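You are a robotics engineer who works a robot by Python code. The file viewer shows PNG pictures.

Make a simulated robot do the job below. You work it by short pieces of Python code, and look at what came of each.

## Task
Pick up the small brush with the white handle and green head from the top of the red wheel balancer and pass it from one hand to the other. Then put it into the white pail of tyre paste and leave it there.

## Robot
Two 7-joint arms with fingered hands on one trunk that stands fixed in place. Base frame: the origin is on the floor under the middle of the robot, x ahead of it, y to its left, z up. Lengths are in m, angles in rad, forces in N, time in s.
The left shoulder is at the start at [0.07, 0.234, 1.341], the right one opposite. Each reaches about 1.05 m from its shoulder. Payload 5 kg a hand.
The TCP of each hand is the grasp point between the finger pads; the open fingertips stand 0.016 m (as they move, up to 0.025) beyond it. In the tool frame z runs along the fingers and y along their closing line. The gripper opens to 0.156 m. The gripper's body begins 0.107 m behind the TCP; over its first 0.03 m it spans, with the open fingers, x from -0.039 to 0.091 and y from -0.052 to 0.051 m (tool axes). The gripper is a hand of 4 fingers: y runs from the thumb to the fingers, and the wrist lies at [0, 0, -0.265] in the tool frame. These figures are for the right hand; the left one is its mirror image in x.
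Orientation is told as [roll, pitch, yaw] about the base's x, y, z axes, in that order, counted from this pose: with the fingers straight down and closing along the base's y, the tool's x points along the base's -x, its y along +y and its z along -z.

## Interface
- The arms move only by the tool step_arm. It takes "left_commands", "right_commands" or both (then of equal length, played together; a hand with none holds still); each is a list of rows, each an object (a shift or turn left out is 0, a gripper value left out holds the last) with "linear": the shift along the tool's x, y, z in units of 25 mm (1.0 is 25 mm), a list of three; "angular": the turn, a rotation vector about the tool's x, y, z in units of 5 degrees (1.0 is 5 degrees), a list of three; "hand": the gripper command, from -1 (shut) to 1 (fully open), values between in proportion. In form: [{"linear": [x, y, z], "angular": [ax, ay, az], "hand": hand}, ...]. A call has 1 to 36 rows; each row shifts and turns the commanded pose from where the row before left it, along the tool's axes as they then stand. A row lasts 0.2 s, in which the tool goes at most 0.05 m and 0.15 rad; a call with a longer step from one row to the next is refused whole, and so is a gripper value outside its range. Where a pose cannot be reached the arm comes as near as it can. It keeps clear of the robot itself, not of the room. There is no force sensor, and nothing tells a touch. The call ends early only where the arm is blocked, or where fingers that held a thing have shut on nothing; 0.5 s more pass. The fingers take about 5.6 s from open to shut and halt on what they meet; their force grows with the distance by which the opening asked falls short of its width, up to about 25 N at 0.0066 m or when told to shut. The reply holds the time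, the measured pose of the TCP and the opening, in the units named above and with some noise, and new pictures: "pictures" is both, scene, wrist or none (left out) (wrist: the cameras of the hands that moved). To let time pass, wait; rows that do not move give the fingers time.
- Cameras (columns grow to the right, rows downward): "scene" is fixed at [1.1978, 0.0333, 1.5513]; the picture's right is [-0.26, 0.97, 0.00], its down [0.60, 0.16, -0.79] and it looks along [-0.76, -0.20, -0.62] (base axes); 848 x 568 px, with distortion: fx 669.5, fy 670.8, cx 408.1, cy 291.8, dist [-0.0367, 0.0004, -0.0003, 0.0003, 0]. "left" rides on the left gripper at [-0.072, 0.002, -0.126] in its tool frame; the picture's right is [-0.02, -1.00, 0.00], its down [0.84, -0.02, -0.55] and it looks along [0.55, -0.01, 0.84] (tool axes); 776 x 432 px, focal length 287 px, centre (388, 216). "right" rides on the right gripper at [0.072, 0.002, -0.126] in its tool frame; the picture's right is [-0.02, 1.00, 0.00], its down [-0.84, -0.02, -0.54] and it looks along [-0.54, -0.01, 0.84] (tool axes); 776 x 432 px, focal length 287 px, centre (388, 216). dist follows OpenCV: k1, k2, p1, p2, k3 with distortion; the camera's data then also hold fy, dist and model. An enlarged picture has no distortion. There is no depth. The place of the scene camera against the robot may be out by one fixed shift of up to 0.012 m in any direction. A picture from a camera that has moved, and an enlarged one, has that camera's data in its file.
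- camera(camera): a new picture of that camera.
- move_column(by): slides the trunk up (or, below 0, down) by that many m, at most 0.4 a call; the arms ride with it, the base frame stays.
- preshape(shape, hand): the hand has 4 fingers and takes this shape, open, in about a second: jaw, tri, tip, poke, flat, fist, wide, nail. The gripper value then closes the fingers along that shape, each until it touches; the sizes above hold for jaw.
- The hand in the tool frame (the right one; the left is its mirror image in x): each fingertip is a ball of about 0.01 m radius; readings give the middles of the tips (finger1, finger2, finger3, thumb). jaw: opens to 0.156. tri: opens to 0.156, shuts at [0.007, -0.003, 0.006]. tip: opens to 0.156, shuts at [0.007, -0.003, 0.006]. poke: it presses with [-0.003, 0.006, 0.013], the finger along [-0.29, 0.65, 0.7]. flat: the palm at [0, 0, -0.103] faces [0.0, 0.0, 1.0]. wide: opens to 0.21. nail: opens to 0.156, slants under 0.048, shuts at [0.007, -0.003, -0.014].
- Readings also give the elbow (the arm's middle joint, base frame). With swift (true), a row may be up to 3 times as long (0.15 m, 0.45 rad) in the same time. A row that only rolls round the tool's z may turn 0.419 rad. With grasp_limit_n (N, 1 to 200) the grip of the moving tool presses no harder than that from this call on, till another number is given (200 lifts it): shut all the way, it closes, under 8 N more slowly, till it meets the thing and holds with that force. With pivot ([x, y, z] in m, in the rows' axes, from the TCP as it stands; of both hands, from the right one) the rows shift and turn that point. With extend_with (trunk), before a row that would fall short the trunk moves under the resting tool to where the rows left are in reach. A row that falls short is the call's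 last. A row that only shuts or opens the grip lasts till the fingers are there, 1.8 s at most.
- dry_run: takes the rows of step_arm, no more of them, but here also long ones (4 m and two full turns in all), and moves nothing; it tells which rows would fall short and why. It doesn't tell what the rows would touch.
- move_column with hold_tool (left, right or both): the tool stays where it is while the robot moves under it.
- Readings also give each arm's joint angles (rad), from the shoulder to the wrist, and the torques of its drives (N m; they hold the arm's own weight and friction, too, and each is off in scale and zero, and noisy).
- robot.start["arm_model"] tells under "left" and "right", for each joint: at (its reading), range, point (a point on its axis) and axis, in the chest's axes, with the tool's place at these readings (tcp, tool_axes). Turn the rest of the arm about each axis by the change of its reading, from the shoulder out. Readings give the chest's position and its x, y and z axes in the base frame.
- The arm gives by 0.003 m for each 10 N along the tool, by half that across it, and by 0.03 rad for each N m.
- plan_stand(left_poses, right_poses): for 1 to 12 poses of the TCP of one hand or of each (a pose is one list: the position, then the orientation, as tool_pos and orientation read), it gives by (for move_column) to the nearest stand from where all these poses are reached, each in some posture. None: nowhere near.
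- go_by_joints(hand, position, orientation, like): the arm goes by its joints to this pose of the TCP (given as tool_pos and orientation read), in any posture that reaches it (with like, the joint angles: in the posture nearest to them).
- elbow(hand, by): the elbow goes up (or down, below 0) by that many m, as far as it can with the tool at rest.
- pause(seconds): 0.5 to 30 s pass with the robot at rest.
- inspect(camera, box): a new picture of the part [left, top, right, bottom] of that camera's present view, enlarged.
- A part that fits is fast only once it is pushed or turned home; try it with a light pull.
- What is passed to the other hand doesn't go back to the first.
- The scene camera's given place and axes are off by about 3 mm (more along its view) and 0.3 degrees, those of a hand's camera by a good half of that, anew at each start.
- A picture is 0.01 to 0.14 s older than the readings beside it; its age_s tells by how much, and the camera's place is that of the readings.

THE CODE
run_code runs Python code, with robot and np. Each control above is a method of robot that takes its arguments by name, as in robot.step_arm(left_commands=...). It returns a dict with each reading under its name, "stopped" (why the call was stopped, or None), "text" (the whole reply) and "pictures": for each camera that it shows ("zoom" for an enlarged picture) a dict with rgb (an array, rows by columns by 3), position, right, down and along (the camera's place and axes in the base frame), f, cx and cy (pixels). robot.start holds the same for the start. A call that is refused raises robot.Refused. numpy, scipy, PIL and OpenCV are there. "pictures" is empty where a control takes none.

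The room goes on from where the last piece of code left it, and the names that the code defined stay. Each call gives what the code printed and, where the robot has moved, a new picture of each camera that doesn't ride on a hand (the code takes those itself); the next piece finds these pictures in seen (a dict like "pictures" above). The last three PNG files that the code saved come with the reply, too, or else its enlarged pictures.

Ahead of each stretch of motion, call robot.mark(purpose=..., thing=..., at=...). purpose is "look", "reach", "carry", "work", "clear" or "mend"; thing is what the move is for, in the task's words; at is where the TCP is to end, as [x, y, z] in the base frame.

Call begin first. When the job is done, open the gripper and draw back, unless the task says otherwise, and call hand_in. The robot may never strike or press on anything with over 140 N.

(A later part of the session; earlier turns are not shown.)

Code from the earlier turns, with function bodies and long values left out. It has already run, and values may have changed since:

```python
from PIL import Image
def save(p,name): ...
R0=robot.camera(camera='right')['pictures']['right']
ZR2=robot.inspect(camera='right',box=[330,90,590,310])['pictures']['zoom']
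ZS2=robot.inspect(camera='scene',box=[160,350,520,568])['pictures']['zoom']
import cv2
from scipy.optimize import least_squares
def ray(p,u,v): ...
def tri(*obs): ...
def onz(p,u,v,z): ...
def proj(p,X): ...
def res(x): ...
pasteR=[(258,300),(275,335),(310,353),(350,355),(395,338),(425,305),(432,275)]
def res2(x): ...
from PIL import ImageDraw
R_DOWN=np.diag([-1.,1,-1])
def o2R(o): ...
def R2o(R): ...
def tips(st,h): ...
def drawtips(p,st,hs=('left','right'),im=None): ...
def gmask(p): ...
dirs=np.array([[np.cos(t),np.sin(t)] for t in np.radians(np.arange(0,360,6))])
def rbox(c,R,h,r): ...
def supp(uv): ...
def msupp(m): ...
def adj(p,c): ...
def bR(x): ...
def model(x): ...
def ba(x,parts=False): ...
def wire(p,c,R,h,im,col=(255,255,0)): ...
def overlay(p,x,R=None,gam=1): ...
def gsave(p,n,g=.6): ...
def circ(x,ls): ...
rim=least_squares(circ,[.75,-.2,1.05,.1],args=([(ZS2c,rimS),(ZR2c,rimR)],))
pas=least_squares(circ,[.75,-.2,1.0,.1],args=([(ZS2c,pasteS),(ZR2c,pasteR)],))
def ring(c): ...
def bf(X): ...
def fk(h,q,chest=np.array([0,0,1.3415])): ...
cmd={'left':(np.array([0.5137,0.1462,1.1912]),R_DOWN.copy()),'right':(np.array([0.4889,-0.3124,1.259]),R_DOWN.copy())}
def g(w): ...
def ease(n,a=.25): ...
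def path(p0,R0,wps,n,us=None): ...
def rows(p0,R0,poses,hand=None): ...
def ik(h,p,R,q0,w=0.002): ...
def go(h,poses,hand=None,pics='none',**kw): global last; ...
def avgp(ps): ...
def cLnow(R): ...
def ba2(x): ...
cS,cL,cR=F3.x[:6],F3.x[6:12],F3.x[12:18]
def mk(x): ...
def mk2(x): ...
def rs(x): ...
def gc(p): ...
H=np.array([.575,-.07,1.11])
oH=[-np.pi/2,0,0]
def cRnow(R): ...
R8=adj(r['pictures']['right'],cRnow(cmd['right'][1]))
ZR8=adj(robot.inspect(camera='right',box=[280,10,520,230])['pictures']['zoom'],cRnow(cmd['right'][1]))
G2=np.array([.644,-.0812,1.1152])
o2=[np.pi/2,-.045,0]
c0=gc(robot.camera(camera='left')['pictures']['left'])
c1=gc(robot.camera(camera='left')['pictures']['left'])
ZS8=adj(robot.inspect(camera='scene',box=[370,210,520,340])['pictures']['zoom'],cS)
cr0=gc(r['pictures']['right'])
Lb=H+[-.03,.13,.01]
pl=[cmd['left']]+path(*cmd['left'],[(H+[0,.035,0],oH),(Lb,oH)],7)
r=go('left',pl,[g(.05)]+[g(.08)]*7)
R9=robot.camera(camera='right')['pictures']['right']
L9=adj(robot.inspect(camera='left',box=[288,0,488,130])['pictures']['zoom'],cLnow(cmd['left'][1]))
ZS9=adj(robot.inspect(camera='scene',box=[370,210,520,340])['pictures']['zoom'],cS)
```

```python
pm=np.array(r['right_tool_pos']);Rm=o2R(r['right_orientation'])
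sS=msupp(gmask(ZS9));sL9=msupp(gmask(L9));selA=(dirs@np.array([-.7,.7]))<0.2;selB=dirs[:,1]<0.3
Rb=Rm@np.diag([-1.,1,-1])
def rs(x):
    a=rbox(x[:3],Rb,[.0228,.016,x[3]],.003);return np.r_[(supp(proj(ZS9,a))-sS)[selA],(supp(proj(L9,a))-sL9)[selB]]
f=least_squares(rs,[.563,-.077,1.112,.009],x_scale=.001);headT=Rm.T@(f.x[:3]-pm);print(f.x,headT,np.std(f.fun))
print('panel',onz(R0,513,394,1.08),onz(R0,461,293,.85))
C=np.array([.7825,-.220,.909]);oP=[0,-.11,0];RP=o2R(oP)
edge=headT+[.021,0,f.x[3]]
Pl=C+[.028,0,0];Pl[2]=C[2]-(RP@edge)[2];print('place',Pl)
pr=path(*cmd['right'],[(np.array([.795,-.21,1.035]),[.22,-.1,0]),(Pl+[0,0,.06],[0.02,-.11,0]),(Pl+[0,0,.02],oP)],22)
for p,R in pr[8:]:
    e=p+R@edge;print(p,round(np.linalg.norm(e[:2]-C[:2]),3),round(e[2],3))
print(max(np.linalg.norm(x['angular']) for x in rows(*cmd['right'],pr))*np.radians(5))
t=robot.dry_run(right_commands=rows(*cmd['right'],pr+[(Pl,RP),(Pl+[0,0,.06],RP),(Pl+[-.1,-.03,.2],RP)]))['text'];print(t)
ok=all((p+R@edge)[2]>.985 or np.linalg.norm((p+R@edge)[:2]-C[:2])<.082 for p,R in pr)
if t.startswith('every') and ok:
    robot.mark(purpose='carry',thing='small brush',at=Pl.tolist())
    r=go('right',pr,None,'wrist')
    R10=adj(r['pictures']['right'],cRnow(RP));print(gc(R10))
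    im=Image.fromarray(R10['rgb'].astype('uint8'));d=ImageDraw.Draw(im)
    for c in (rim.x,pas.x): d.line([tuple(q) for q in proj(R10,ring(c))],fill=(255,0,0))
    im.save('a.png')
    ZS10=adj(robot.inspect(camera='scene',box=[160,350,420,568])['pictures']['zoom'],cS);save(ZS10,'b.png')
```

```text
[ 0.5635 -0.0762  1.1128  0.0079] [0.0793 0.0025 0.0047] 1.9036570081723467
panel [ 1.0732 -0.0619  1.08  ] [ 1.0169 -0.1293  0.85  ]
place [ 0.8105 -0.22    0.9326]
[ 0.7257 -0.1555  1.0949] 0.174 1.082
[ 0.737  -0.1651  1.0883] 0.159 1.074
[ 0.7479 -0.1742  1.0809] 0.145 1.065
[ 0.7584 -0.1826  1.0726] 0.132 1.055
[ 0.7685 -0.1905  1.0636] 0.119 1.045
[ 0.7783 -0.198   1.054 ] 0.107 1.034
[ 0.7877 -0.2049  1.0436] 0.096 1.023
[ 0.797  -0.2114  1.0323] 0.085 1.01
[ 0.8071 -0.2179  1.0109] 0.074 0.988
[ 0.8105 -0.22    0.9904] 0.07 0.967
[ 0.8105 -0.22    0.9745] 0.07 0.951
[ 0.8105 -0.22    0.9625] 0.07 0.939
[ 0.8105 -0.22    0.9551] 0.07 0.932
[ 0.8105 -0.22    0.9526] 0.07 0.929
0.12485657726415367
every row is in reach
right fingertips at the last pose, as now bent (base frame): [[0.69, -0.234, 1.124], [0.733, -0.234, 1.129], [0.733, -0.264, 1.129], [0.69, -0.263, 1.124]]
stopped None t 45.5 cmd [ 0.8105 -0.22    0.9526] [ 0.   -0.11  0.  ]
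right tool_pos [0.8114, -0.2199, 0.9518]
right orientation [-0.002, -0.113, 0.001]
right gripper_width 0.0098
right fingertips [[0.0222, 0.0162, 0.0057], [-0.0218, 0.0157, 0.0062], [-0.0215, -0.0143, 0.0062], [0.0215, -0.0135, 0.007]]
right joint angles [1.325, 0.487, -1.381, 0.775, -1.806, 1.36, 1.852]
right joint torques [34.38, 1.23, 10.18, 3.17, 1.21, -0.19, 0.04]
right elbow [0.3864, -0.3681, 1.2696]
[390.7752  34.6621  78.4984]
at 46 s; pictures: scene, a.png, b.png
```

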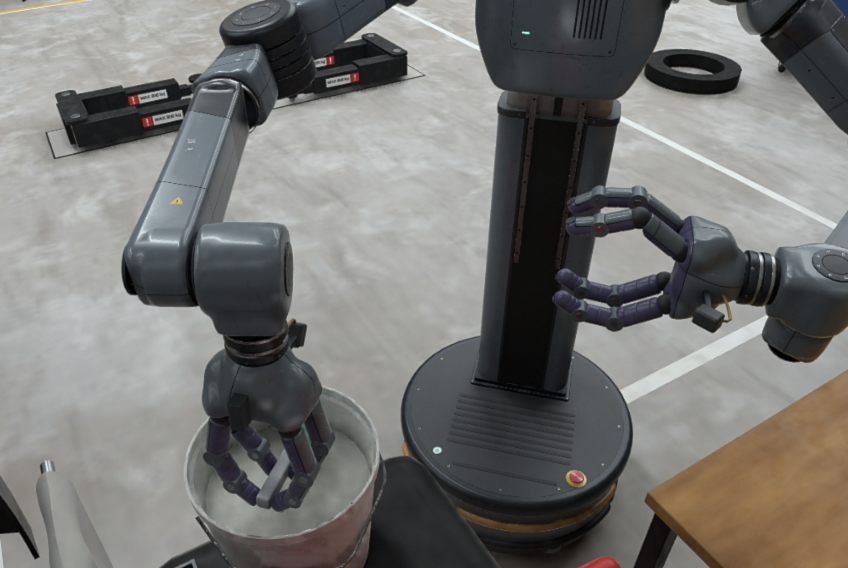

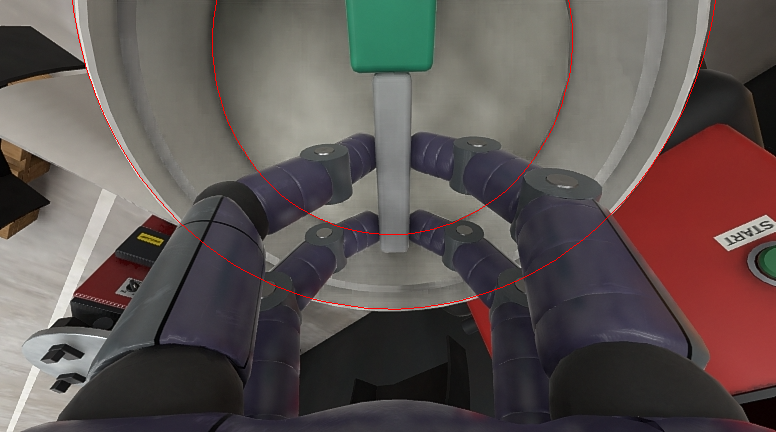

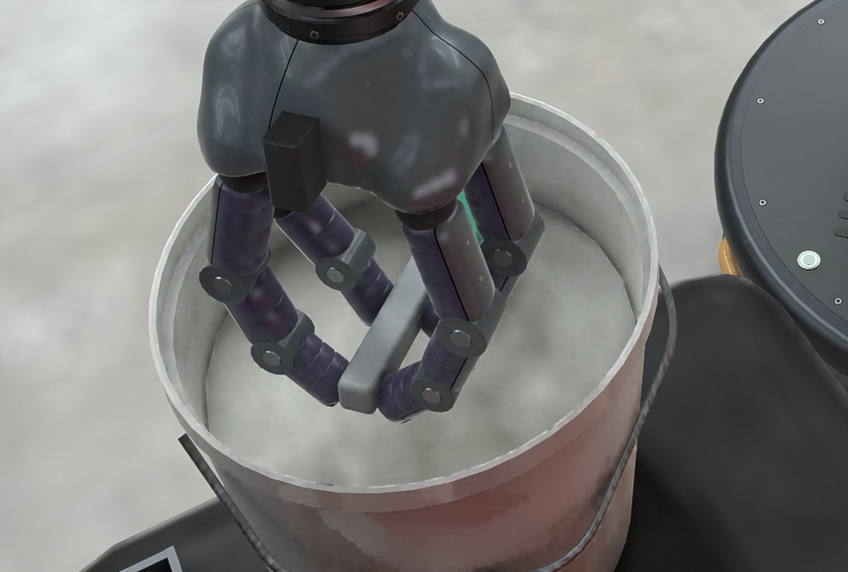

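```python
Za=robot.inspect(camera='right',box=[310,0,470,90])['pictures']['zoom']
r=go('right',path(*cmd['right'],[(Pl+[0,0,-.002],oP)],4),None,'wrist')
R11=r['pictures']['right'];print(gc(R11));save(R11,'a.png')
Zb=robot.inspect(camera='right',box=[310,0,470,90])['pictures']['zoom'];print(gc(Za),gc(Zb))
Image.fromarray(np.vstack([Za['rgb'],Zb['rgb']]).astype('uint8')).save('c.png')
ZS10=adj(robot.inspect(camera='scene',box=[160,350,420,568])['pictures']['zoom'],cS);save(ZS10,'b.png')
```

```text
stopped None t 46.7 cmd [ 0.8105 -0.22    0.9306] [ 0.   -0.11  0.  ]
right tool_pos [0.8119, -0.2187, 0.9304]
right orientation [0.0, -0.111, 0.003]
right gripper_width 0.0098
right fingertips [[0.0222, 0.0162, 0.0057], [-0.0218, 0.0157, 0.0062], [-0.0215, -0.0143, 0.0062], [0.0215, -0.0135, 0.007]]
right joint angles [1.3, 0.463, -1.384, 0.733, -1.81, 1.328, 1.838]
right joint torques [34.7, 1.41, 9.67, 2.86, 1.17, -0.15, 0.03]
right elbow [0.3853, -0.359, 1.2573]
[390.7753  34.6991  78.5111]
[394.1876 167.9005 376.5342] [394.0273 167.9535 376.5063]
at 47 s; pictures: scene, a.png, c.png, b.png
```

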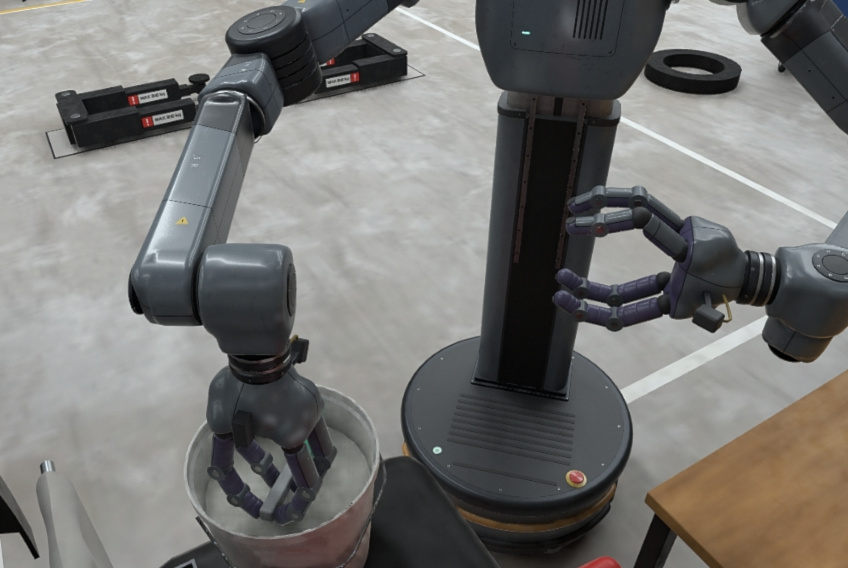

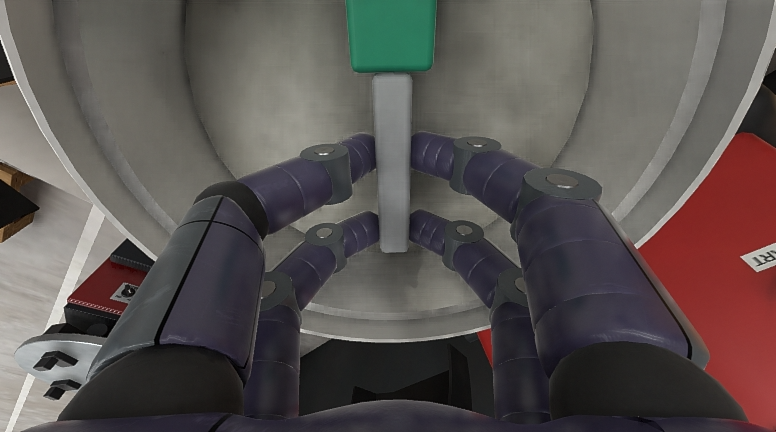

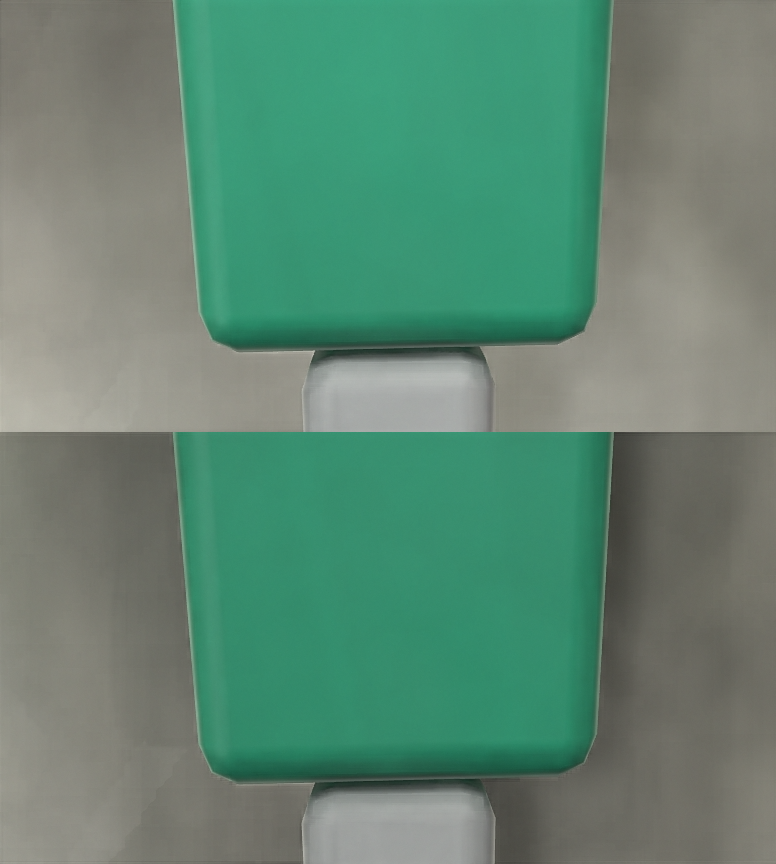

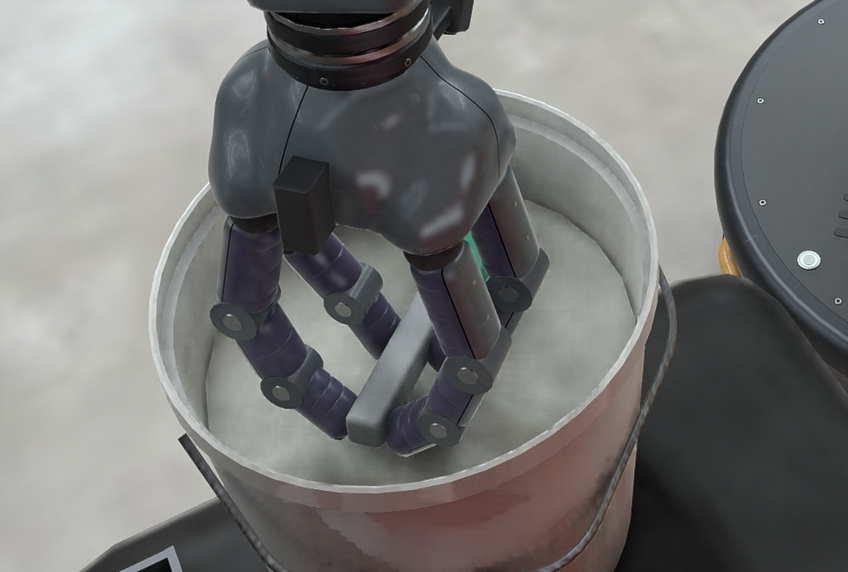

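```python
R11c=adj(R11,cRnow(RP))
def edges(p,c,span=9):
    im=cv2.GaussianBlur(p['rgb'].astype(float).mean(2),(0,0),1.2);uv=proj(p,ring(c));out=[]
    from scipy.ndimage import map_coordinates as mc
    for i in range(1,79):
        t=uv[i+1]-uv[i-1];n=np.array([t[1],-t[0]]);n/=np.linalg.norm(n)
        s=np.linspace(-span,span,4*span+1);q=uv[i]+s[:,None]*n
        if q.min()<1 or q[:,0].max()>im.shape[1]-2 or q[:,1].max()>im.shape[0]-2: continue
        v=mc(im,[q[:,1]-.5,q[:,0]-.5],order=1);out.append(q[np.argmax(np.abs(np.gradient(v)))])
    return out
eA=[q for q in edges(R11c,pas.x) if q[1]<160 and abs(q[0]-390)>100];eB=[q for q in edges(R10,pas.x) if q[1]<150 and abs(q[0]-390)>100]
ZS2c=adj(ZS2,cS);ZR2c=adj(ZR2,cR)
eC=[q for q in edges(ZS2c,pas.x) if q[1]<290 or (q[0]<200 and q[1]<390)]
p2=least_squares(circ,pas.x,args=([(R11c,eA),(R10,eB),(ZS2c,eC),(ZR2c,pasteR)],),loss='soft_l1',f_scale=.001);print(p2.x,np.std(p2.fun))
gsave(robot.inspect(camera='scene',box=[230,410,370,540])['pictures']['zoom'],'a.png',.8)
gsave(robot.camera(camera='left')['pictures']['left'],'b.png',.8)
```

```text
[ 0.7813 -0.2213  0.9066  0.0949] 0.001109500968723732
at 47 s; pictures: a.png, b.png
```

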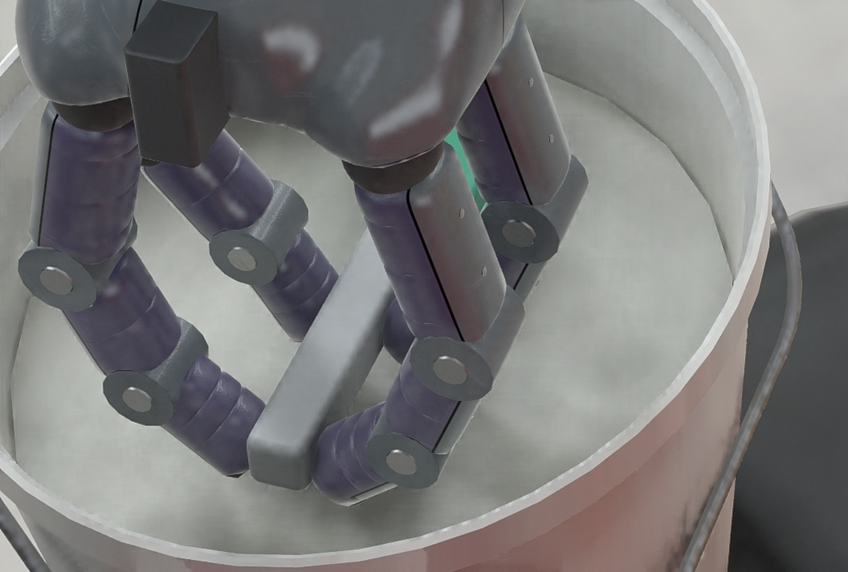

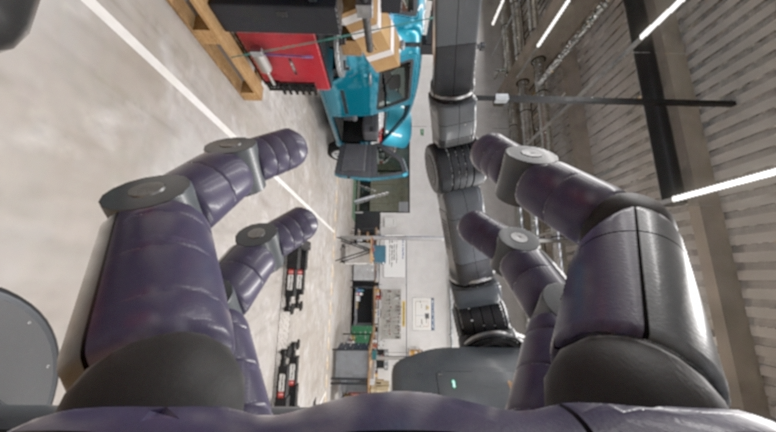

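```python
Pl2=Pl+[-.001,-.001,-.006]
robot.mark(purpose='carry',thing='small brush',at=Pl2.tolist())
r=go('right',path(*cmd['right'],[(Pl2,oP)],2),None,'wrist')
R12=r['pictures']['right'];print(gc(R12));save(R12,'a.png')
Zc=robot.inspect(camera='right',box=[310,0,470,90])['pictures']['zoom'];print(gc(Zb),gc(Zc))
save(Zc,'b.png')
gsave(robot.inspect(camera='scene',box=[230,410,370,540])['pictures']['zoom'],'c.png',.8)
```

```text
stopped None t 47.4 cmd [ 0.8095 -0.221   0.9266] [ 0.   -0.11  0.  ]
right tool_pos [0.8109, -0.2204, 0.9278]
right orientation [0.0, -0.109, 0.003]
right gripper_width 0.0098
right fingertips [[0.0222, 0.0162, 0.0057], [-0.0218, 0.0157, 0.0062], [-0.0215, -0.0143, 0.0062], [0.0215, -0.0135, 0.007]]
right joint angles [1.297, 0.466, -1.384, 0.735, -1.81, 1.326, 1.836]
right joint torques [33.81, -0.04, 9.31, 2.92, 1.22, -0.03, -0.05]
right elbow [0.3896, -0.3622, 1.2591]
[391.2825  34.9696  79.1075]
[394.0273 167.9535 376.5063] [396.5138 169.4437 379.7565]
at 47 s; pictures: scene, a.png, b.png, c.png
```

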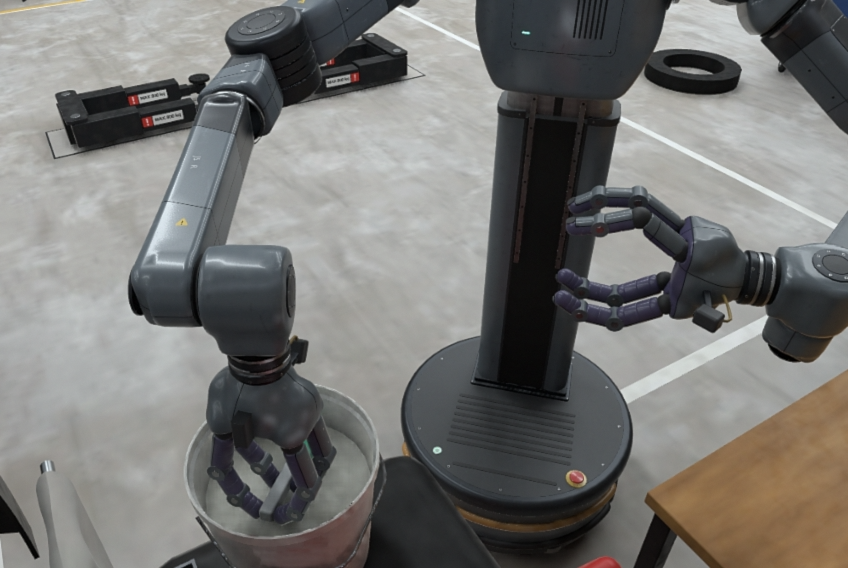

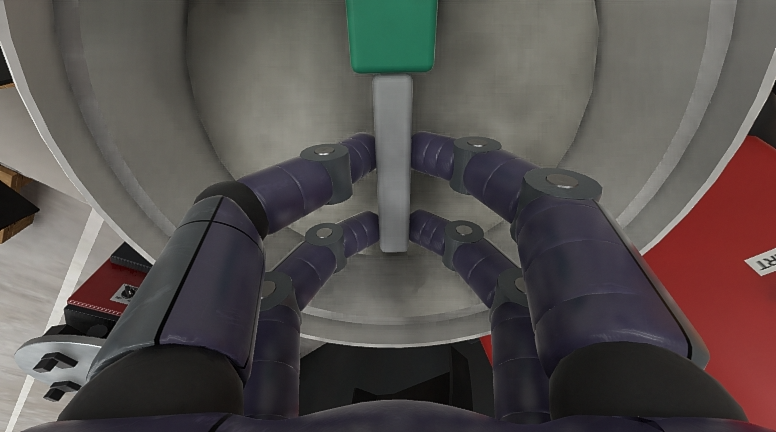

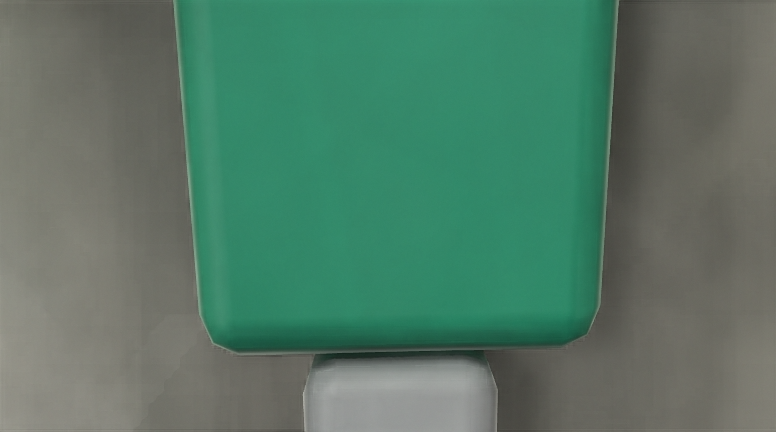

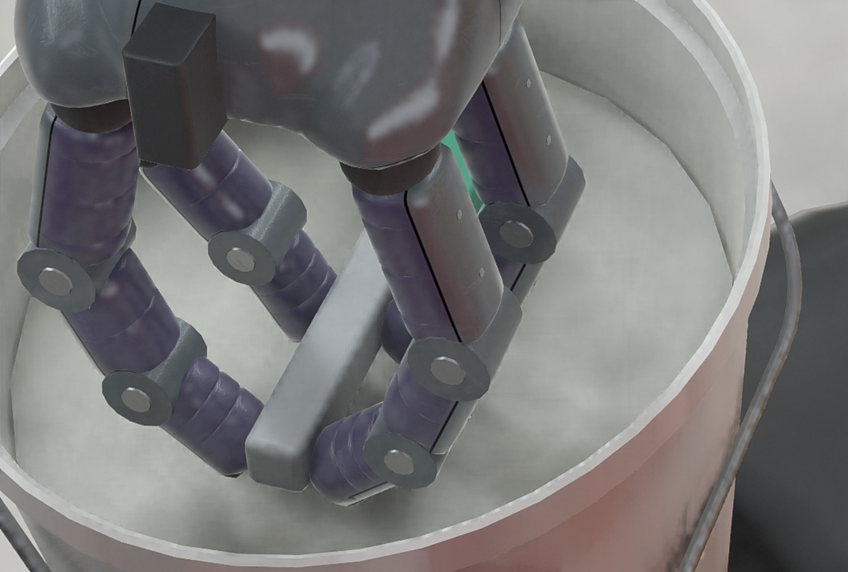

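```python
end=Pl2+[-.075,-.02,.20]
robot.mark(purpose='clear',thing='small brush',at=end.tolist())
pr=[cmd['right']]+path(*cmd['right'],[(Pl2+[-.006,0,.06],oP),(end,oP)],10)
r=go('right',pr,[g(.032) if p[2]<.975 else g(.075) for p,R in pr],'wrist')
save(r['pictures']['right'],'a.png')
ZS12=adj(robot.inspect(camera='scene',box=[160,350,520,568])['pictures']['zoom'],cS)
im=Image.fromarray(ZS12['rgb'].astype('uint8'));ImageDraw.Draw(im).line([tuple(q) for q in proj(ZS12,ring(rim.x))],fill=(255,0,0));im.save('b.png')
```

```text
stopped None t 50.8 cmd [ 0.7345 -0.241   1.1266] [ 0.   -0.11  0.  ]
right tool_pos [0.735, -0.2396, 1.1265]
right orientation [-0.001, -0.113, 0.001]
right gripper_width 0.0745
right fingertips [[0.0223, 0.0466, 0.006], [-0.0221, 0.0471, 0.0062], [-0.0223, -0.0468, 0.0062], [0.0222, -0.0466, 0.0055]]
right joint angles [1.489, 0.764, -1.316, 1.234, -1.744, 1.637, 2.016]
right joint torques [30.55, -0.52, 12.92, 2.21, 1.26, 0.0, -0.03]
right elbow [0.3476, -0.4534, 1.3275]
at 51 s; pictures: scene, a.png, b.png
```

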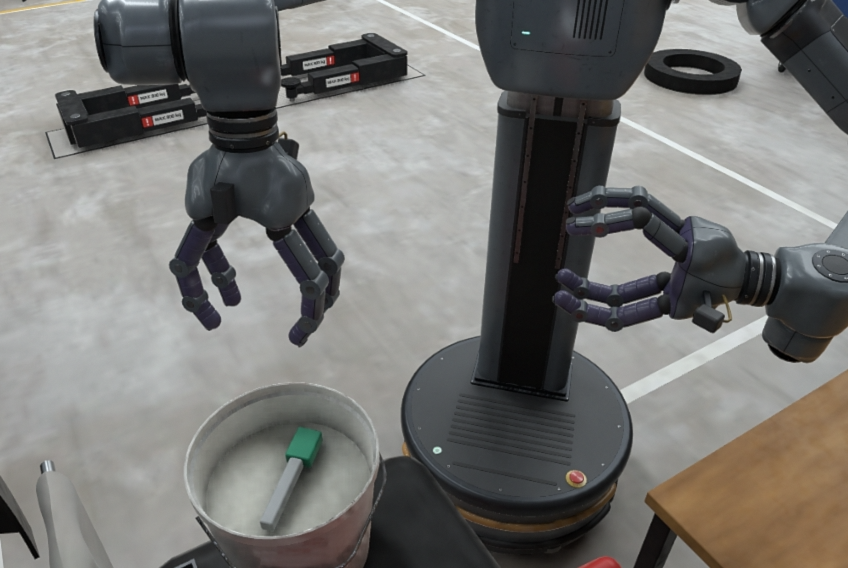

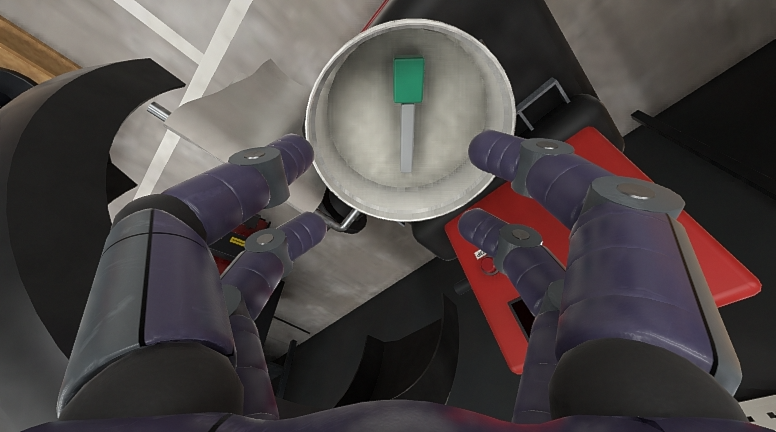

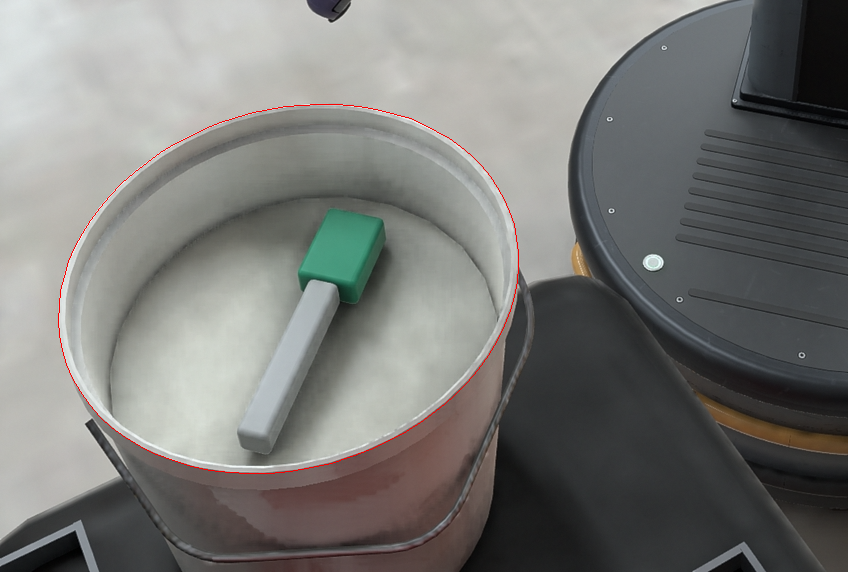

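Request:
hand_in()

```text
Handed in.
```

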